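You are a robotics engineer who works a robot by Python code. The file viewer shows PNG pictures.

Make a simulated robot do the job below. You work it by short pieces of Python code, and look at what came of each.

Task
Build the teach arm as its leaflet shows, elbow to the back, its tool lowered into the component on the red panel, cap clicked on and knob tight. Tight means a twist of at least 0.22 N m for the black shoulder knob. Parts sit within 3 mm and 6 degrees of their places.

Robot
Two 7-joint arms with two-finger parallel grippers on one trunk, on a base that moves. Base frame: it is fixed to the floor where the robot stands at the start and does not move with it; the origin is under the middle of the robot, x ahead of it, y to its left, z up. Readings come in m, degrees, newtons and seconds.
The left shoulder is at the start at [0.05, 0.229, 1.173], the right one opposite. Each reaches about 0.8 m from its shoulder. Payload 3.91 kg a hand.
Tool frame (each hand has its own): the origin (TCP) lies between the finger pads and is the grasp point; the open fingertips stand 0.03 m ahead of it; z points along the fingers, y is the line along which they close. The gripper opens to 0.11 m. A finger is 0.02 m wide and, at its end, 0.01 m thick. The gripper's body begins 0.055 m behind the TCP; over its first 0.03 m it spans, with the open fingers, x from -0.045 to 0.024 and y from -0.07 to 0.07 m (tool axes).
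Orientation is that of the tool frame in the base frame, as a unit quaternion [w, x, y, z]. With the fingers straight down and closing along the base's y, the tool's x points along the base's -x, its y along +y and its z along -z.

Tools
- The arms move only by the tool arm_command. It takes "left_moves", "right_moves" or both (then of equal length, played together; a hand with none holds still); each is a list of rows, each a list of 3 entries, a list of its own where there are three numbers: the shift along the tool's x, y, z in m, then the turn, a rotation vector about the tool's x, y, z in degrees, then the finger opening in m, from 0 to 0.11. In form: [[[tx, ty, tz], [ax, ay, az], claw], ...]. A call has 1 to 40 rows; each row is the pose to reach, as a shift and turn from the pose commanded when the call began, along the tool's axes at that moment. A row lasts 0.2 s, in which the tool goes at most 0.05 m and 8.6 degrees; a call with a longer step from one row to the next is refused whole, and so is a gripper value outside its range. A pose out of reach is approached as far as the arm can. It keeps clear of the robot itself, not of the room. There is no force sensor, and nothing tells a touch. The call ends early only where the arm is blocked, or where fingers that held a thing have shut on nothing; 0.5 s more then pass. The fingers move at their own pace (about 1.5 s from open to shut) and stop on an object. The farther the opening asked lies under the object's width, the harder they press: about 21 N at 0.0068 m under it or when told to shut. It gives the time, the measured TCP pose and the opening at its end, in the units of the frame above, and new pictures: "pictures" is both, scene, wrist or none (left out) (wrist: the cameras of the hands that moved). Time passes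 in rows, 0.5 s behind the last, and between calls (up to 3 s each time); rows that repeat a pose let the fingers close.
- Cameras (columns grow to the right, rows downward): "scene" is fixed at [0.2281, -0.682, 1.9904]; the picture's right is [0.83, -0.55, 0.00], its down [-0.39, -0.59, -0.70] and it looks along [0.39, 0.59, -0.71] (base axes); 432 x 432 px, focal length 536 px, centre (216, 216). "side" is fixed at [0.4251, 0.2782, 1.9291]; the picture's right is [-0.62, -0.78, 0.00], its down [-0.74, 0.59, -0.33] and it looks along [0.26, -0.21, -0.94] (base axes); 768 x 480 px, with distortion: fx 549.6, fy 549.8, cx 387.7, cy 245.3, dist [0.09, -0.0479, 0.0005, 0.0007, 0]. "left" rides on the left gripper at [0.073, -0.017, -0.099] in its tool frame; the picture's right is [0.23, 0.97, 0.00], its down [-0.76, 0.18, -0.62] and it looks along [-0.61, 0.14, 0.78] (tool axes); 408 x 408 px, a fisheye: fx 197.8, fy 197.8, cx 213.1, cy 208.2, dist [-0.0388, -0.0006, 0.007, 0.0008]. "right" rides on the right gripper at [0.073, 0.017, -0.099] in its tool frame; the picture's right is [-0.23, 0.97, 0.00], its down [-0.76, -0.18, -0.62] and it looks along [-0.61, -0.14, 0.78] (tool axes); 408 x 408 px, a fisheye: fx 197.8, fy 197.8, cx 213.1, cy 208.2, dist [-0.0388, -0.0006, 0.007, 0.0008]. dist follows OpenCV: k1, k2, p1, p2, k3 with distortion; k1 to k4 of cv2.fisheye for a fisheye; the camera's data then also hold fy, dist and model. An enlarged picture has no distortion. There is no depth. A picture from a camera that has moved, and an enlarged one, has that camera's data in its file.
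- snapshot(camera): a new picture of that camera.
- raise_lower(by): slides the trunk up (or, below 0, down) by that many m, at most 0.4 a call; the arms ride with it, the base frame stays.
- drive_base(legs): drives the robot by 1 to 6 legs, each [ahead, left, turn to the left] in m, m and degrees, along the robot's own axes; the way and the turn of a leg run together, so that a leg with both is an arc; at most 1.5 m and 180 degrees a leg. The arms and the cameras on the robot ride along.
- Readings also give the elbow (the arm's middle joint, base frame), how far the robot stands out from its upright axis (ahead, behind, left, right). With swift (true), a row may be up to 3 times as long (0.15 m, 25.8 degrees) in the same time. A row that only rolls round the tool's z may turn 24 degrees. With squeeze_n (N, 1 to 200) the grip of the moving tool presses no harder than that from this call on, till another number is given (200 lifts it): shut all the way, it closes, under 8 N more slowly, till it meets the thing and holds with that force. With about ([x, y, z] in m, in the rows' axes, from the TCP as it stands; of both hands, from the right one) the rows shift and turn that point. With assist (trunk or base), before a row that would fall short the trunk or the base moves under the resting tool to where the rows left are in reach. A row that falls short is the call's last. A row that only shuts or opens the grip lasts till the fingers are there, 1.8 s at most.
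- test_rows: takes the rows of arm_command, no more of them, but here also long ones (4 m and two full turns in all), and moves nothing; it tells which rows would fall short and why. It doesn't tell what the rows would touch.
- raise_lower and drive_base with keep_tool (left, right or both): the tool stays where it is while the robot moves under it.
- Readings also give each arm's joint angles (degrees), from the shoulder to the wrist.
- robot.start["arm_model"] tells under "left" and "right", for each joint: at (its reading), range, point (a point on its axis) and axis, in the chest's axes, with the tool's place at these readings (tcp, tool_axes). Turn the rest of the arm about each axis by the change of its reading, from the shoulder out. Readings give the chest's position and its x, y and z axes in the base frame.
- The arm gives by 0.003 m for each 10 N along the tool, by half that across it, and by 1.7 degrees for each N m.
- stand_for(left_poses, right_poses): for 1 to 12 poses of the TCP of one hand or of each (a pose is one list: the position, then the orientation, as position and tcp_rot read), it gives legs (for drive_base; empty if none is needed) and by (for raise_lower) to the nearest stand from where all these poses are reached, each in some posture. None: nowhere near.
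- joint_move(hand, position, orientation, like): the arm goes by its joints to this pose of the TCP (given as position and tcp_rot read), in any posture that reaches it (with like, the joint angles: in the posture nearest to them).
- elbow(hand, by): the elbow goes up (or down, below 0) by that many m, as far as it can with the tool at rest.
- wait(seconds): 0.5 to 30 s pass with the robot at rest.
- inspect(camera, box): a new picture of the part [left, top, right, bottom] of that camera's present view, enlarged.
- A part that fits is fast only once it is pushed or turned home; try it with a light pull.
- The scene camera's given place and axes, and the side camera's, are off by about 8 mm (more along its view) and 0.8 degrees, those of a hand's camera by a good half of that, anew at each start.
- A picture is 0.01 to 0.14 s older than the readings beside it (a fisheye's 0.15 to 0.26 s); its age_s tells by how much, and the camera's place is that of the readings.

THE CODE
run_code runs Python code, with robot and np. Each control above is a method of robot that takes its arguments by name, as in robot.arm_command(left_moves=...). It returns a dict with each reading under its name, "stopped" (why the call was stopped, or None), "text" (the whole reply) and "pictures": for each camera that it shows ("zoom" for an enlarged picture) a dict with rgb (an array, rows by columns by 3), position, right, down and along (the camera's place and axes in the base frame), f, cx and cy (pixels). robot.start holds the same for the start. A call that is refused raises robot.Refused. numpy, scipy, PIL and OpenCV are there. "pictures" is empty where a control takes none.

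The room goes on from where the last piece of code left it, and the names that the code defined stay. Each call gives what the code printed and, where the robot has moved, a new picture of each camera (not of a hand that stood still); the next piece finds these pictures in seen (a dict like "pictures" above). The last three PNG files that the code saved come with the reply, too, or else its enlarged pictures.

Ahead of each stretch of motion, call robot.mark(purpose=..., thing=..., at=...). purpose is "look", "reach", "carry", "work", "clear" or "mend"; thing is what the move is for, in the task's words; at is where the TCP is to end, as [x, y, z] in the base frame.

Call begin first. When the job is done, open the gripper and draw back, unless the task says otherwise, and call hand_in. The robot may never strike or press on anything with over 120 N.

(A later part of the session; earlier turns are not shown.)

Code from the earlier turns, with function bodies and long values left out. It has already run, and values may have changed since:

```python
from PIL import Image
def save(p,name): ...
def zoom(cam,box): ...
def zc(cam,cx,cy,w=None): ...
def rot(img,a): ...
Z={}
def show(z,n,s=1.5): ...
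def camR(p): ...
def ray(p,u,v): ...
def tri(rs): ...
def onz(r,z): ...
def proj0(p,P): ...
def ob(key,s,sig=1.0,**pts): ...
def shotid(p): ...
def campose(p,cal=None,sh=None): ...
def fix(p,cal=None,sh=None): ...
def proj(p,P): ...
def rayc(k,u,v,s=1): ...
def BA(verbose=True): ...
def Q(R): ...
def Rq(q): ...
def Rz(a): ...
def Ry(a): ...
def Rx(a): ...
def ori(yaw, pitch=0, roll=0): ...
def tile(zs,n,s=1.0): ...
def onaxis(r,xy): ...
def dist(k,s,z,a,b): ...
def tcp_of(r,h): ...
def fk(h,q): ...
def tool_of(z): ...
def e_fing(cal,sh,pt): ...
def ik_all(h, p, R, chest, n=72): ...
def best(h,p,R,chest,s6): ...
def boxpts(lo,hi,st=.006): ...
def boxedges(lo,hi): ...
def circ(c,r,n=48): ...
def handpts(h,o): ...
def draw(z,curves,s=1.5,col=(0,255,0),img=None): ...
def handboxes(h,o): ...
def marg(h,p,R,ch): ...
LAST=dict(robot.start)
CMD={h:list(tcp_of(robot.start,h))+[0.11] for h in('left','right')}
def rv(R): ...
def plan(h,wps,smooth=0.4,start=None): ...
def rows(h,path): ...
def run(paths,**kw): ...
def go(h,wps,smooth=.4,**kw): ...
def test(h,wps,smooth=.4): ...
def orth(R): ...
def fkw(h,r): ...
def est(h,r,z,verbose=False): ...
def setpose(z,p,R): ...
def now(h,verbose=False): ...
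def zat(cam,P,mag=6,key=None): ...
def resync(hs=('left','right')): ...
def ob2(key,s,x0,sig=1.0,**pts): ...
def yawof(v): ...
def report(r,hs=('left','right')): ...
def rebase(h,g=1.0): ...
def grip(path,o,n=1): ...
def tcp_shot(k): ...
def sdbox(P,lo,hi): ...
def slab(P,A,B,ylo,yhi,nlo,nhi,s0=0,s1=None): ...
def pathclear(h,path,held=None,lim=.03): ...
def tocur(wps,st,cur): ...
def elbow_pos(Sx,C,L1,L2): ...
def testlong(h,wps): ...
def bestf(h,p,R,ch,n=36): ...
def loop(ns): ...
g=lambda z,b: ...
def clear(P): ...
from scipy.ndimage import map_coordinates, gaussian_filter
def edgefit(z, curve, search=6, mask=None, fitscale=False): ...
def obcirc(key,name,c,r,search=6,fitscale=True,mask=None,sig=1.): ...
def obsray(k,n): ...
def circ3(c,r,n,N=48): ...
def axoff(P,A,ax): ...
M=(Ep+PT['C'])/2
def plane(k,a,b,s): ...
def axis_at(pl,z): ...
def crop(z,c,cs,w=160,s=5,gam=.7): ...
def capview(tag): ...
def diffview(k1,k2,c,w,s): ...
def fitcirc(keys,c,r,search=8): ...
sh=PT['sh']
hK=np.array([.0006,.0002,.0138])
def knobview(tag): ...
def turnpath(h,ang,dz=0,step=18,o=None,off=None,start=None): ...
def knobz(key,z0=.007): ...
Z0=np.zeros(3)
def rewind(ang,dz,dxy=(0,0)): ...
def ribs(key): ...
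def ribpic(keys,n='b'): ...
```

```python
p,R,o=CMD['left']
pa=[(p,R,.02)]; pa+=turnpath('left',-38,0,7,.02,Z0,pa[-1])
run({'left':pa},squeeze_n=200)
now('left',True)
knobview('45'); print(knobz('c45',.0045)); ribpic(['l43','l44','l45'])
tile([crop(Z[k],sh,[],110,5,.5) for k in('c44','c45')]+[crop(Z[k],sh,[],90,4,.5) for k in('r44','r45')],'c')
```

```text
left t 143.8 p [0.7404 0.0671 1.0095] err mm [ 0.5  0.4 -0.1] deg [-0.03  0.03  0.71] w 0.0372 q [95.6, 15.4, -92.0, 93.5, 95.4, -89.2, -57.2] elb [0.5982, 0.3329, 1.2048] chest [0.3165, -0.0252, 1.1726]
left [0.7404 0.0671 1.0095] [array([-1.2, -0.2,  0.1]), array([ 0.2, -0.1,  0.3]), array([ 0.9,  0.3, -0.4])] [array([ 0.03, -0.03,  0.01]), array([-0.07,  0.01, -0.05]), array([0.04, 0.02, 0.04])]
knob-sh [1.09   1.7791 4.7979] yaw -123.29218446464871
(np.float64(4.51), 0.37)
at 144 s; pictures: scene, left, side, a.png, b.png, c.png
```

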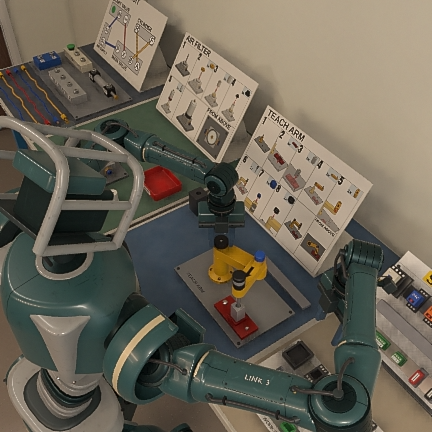

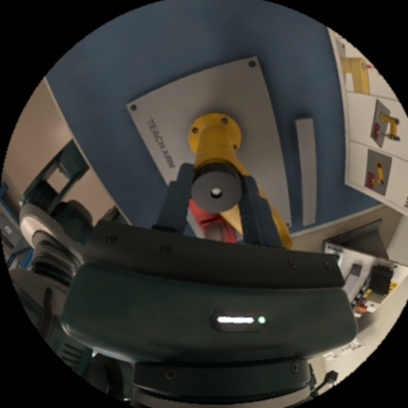

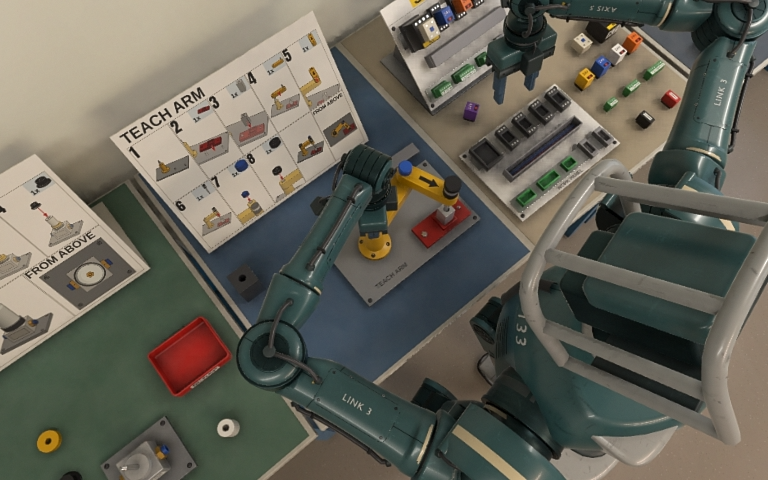

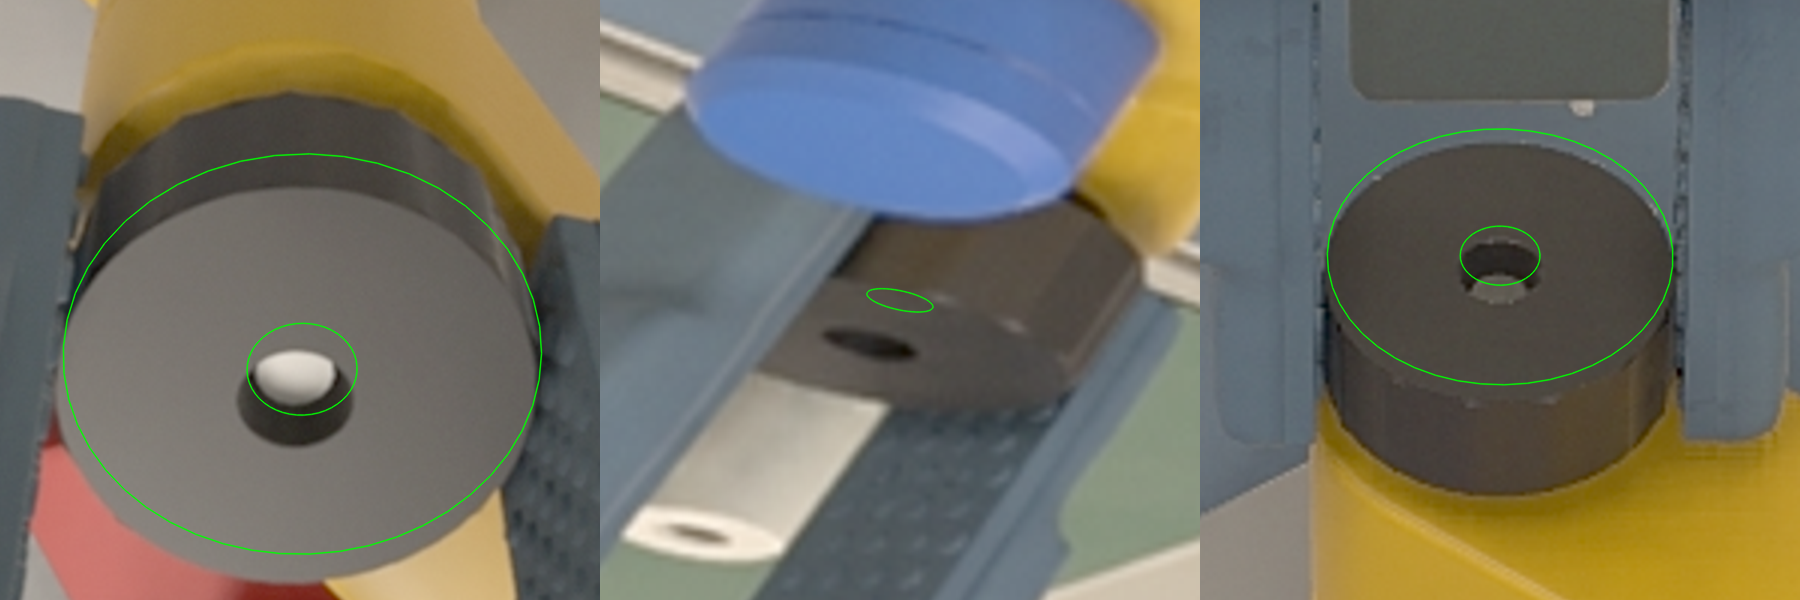

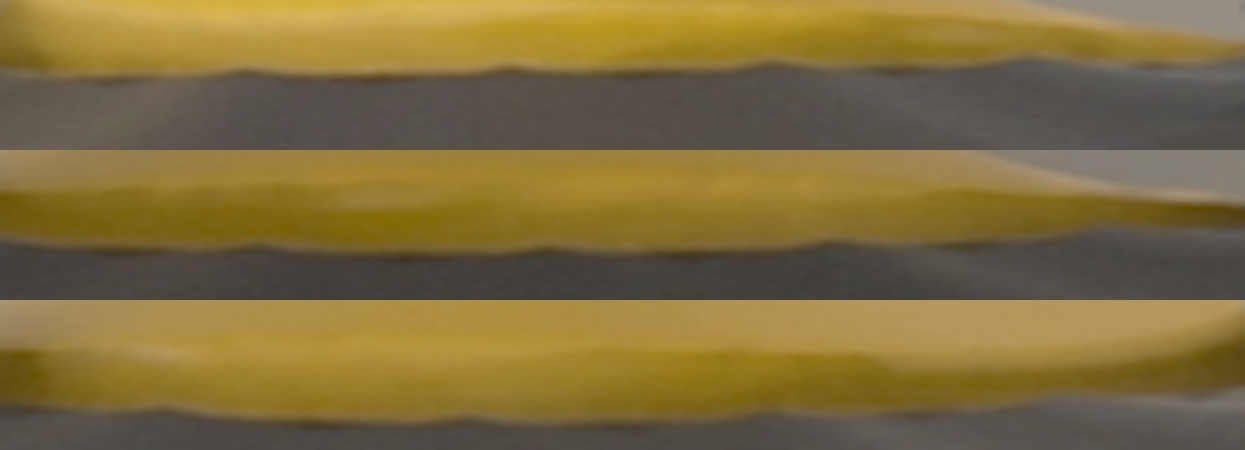

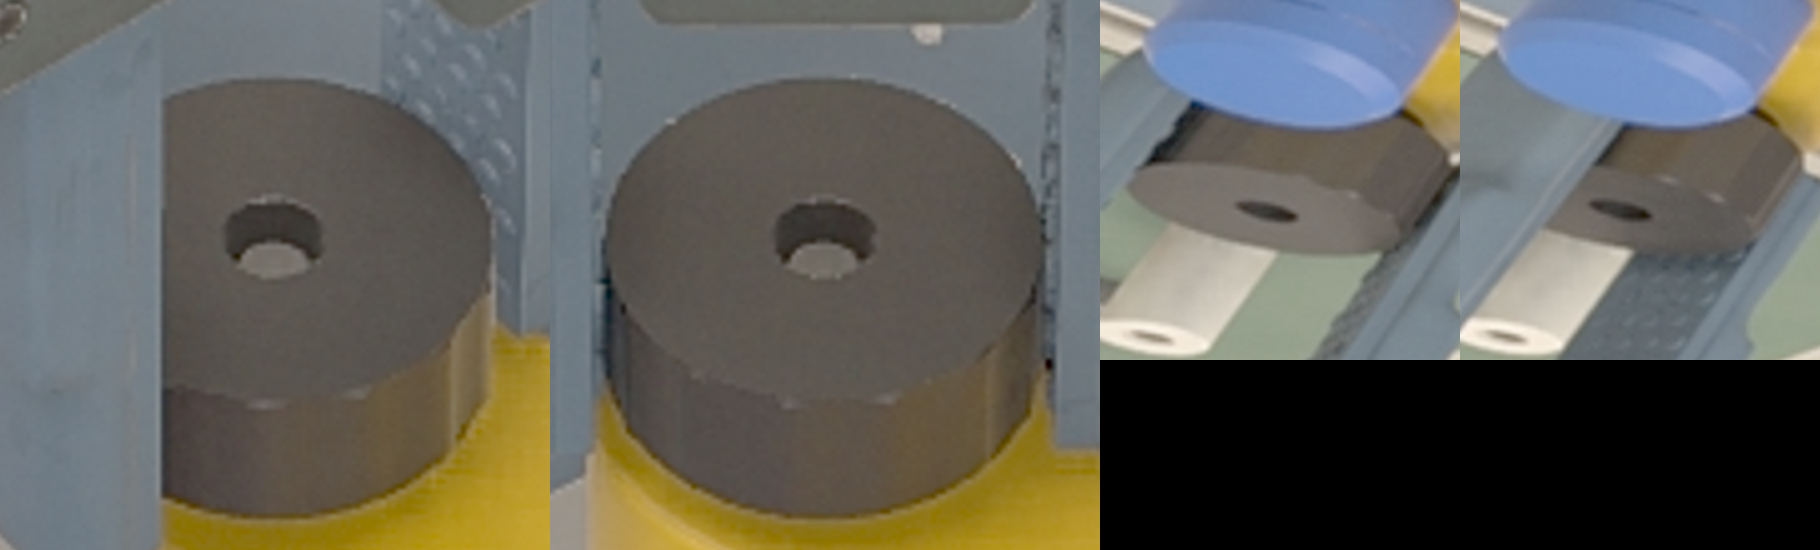

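```python
c,R0,_=CMD['left']
print(c, now('left'))
pa=[(c,R0,.06)]
pa+=plan('left',[dict(p=c+np.array([0,0,.05]),v=.12),dict(p=[.63,.25,1.09],v=.2)],start=pa[-1])
print(len(pa))
for p in pa: print(np.round(p[0],3), round(p[2],3))
r=robot.test_rows(left_moves=rows('left',pa))
print(r['text'])
try: print(pathclear('left',pa))
except Exception as e: print(e)
```

```text
[0.7398 0.0667 1.0096] (array([0.7404, 0.0671, 1.0095]), array([[ 0.5489,  0.8359, -0.0005],
       [ 0.8359, -0.5489, -0.0005],
       [-0.0007, -0.0002, -1.    ]]))
11
[0.74  0.067 1.01 ] 0.06
[0.74  0.067 1.015] 0.06
[0.74  0.067 1.031] 0.06
[0.737 0.072 1.051] 0.06
[0.725 0.092 1.063] 0.06
[0.706 0.123 1.069] 0.06
[0.687 0.155 1.074] 0.06
[0.668 0.187 1.08 ] 0.06
[0.648 0.219 1.085] 0.06
[0.635 0.242 1.089] 0.06
[0.63 0.25 1.09] 0.06
every row is in reach
{'col': (0.0029, 1), 'upper': (0.0026, 0)}
at 144 s; pictures: scene, side
```

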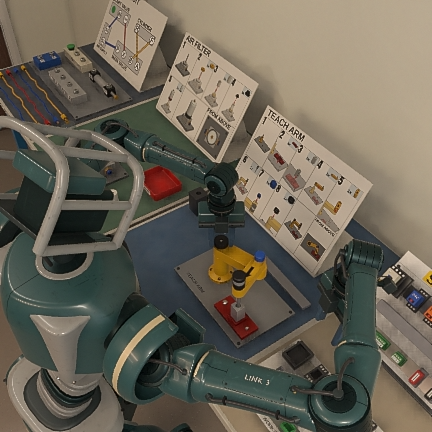

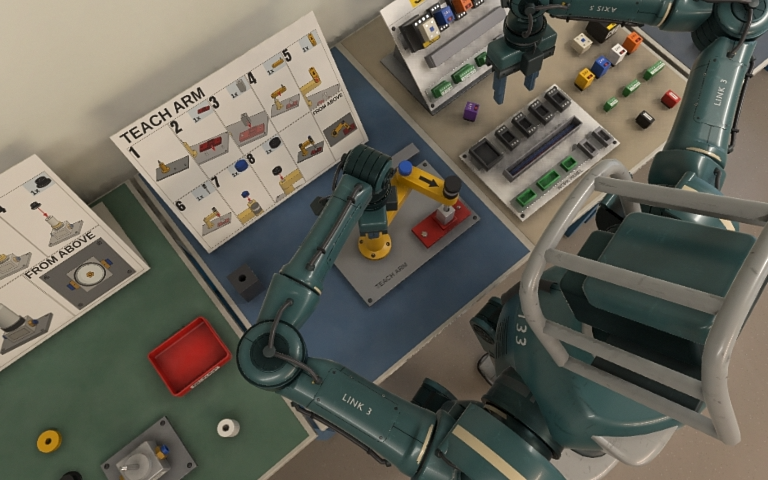

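```python
robot.mark(purpose='clear',thing='black shoulder knob',at=[.63,.25,1.09])
r=run({'left':pa})
print(now('left'))
tile([zat('side',M,5,'k1'),zat('scene',M,5,'k2')],'a',1.5)
```

```text
left t 146.6 p [0.6289 0.2498 1.0892] err mm [-1.1 -0.2 -0.8] deg [-0.08 -0.12  0.15] w 0.0604 q [104.4, 55.1, -84.9, 121.8, 106.1, -99.7, -67.3] elb [0.4483, 0.4862, 1.2223] chest [0.3163, -0.0253, 1.173]
(array([0.6289, 0.2498, 1.0892]), array([[ 0.557 ,  0.8305,  0.002 ],
       [ 0.8305, -0.557 , -0.0014],
       [-0.    ,  0.0024, -1.    ]]))
at 147 s; pictures: scene, left, side, a.png
```

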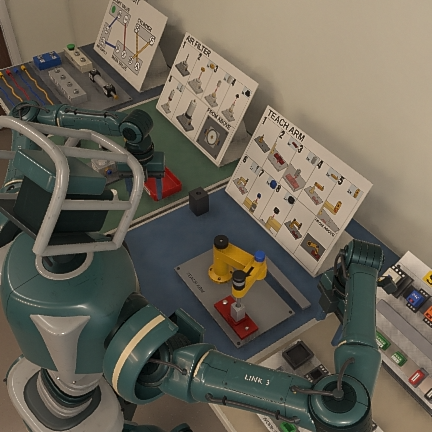

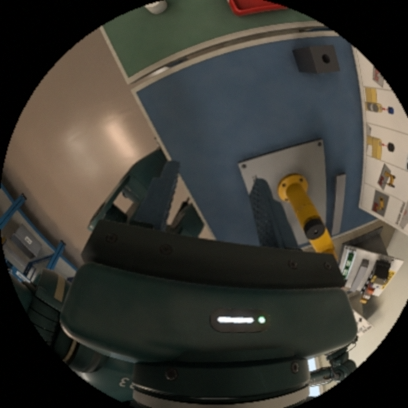

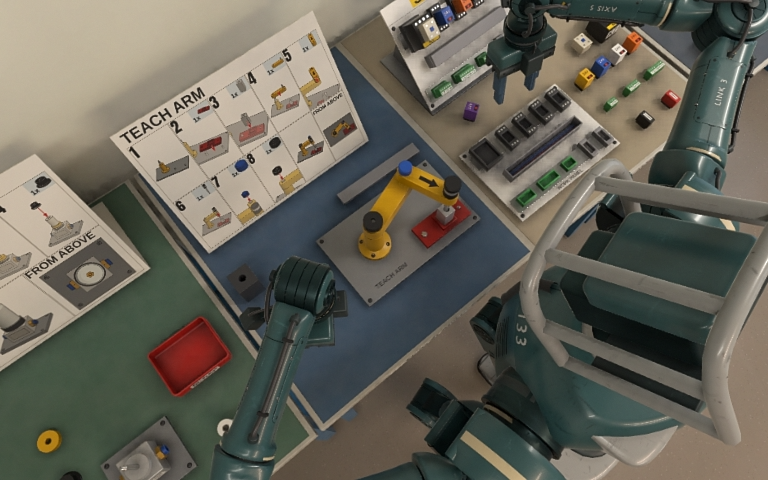

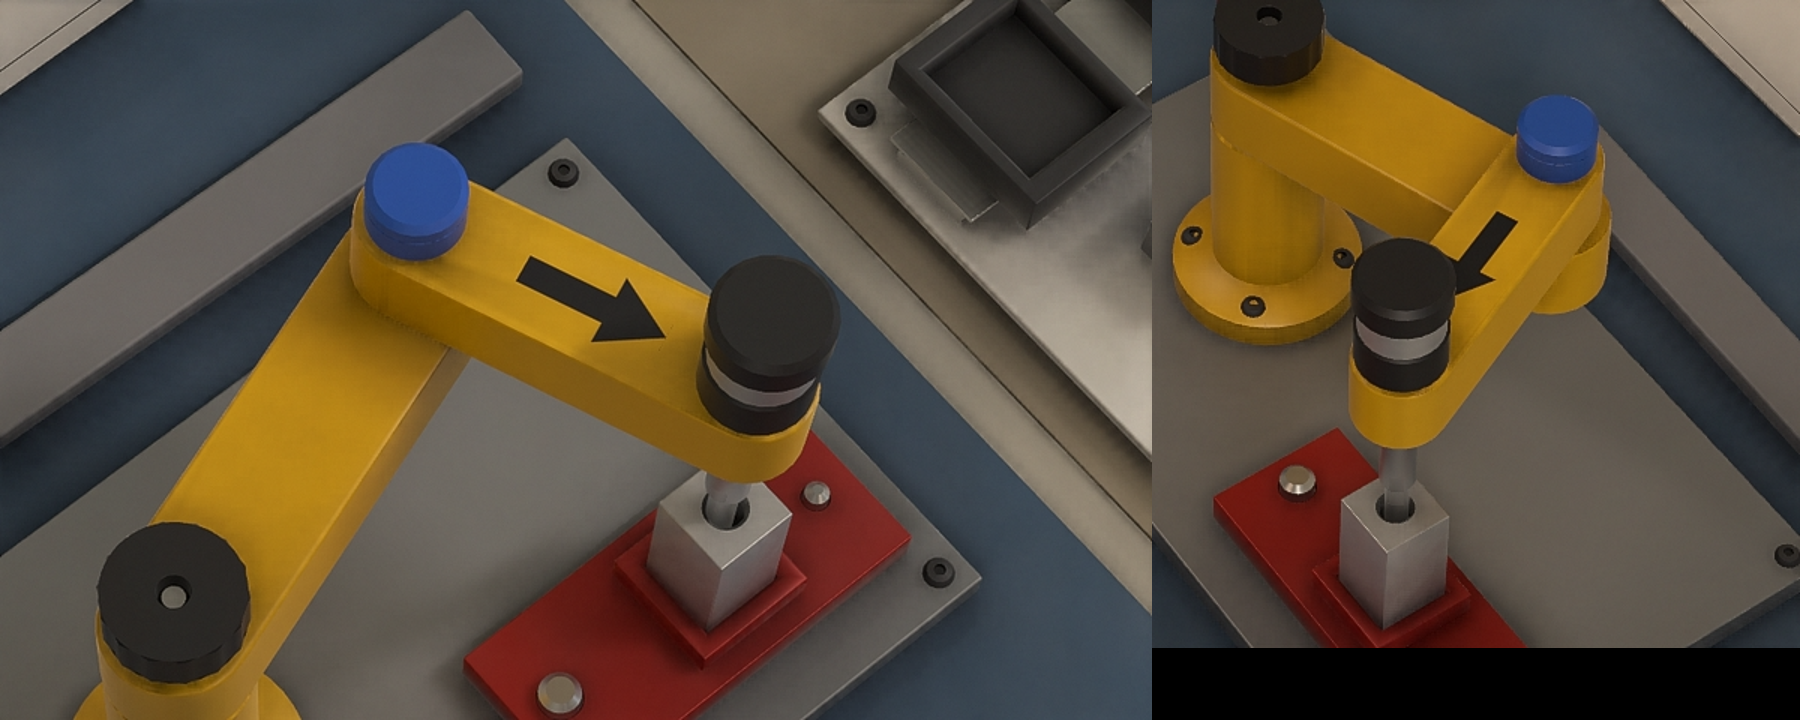

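```python
from PIL import Image
a=robot.inspect(camera='side',box=[100,0,380,260])['pictures']['zoom']['rgb']
b=robot.inspect(camera='side',box=[280,85,380,175])['pictures']['zoom']['rgb']
d=robot.inspect(camera='side',box=[305,140,495,315])['pictures']['zoom']['rgb']
for n,x in (('f1',a),('f2',b),('f3',d)):
    im=Image.fromarray(x); im.resize((im.width*2,im.height*2),Image.LANCZOS).save(n+'.png')
```

```text
at 147 s; pictures: f1.png, f2.png, f3.png
```

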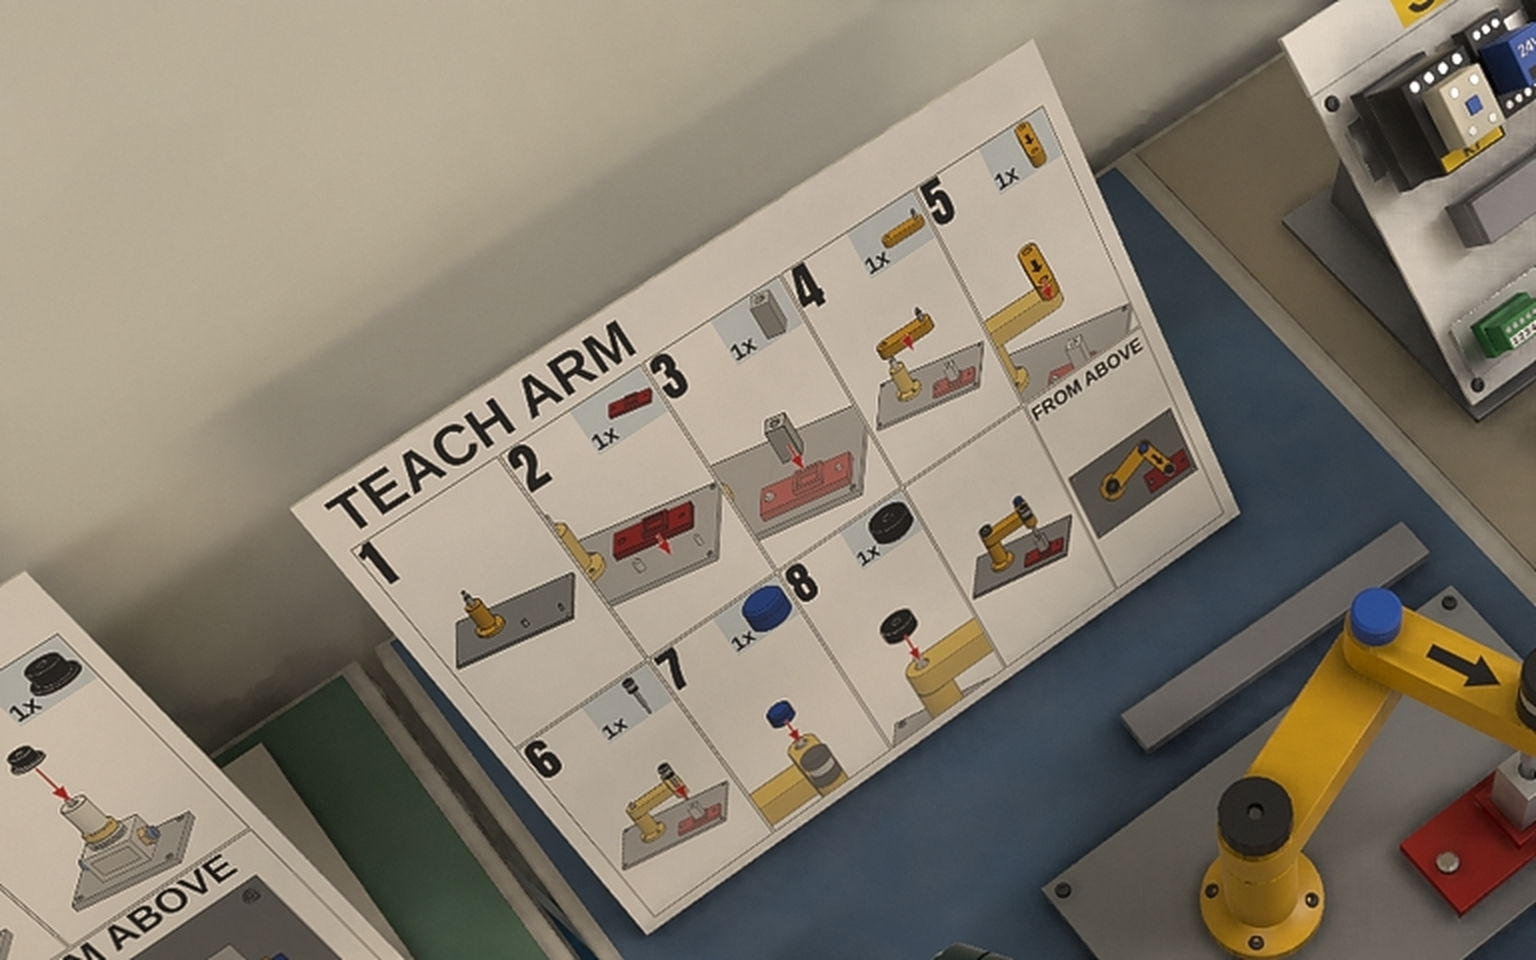

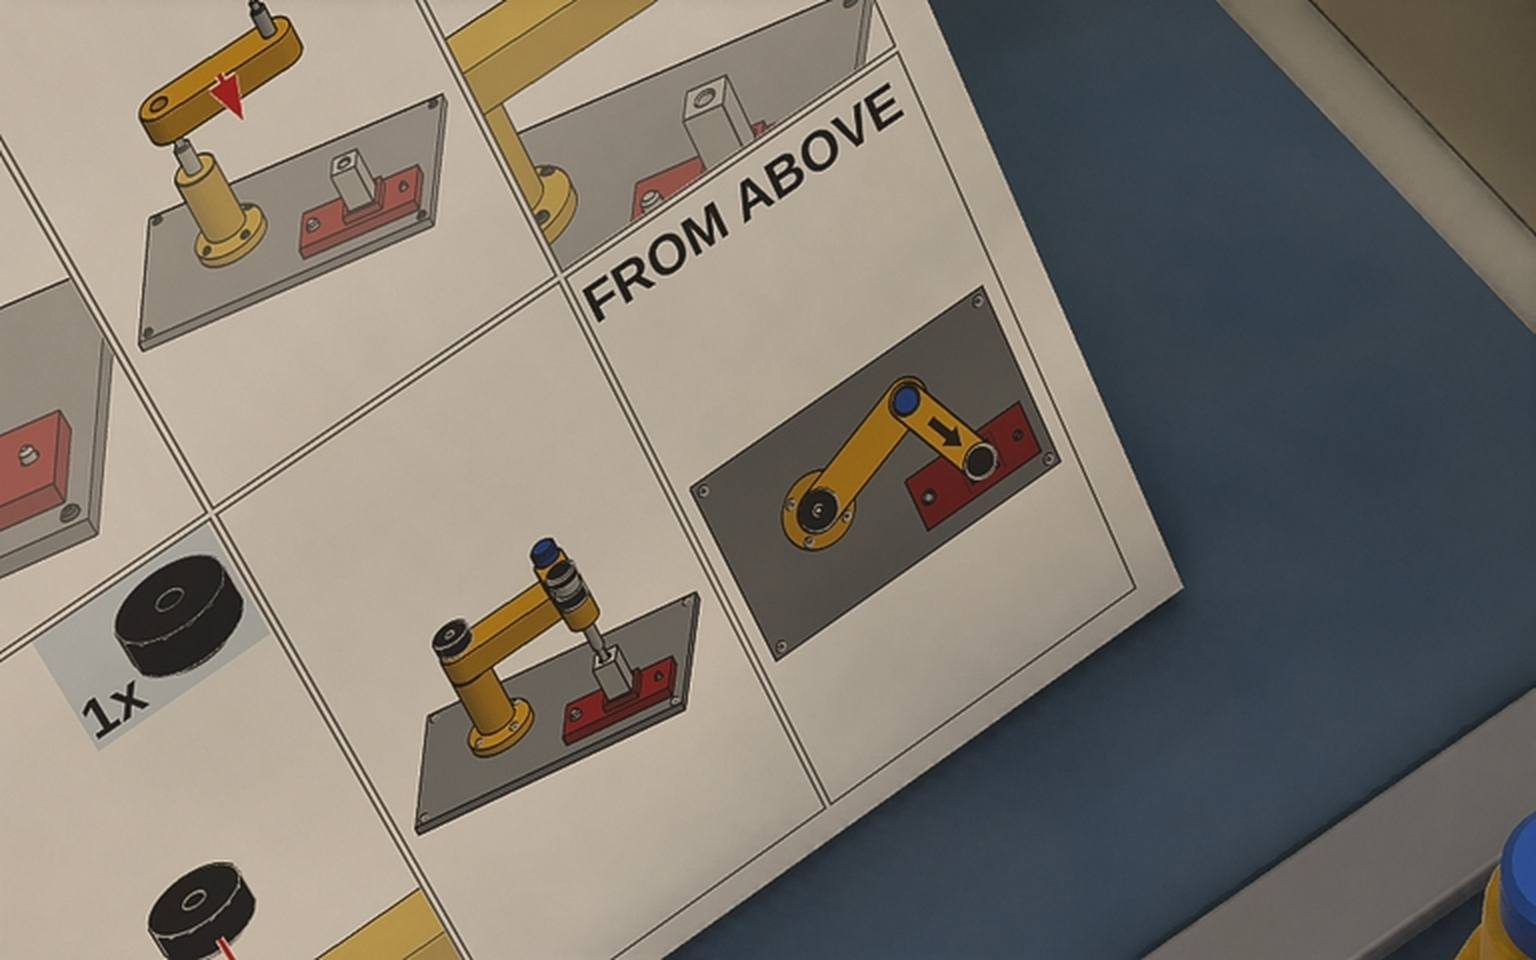

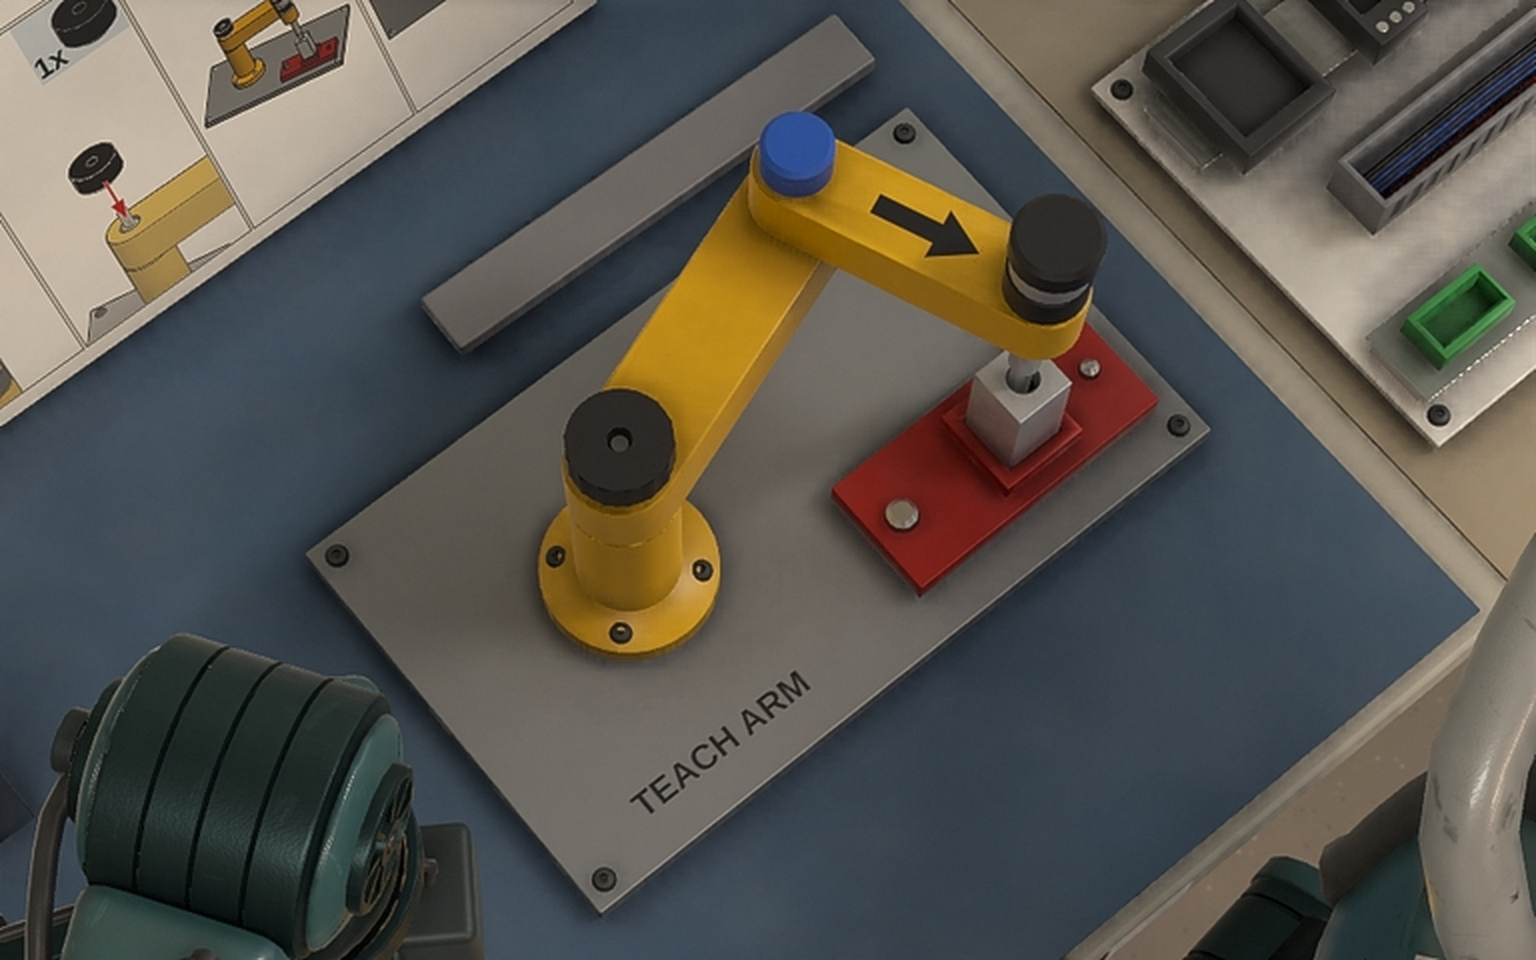

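Request:
hand_in()

```text
Handed in.
```

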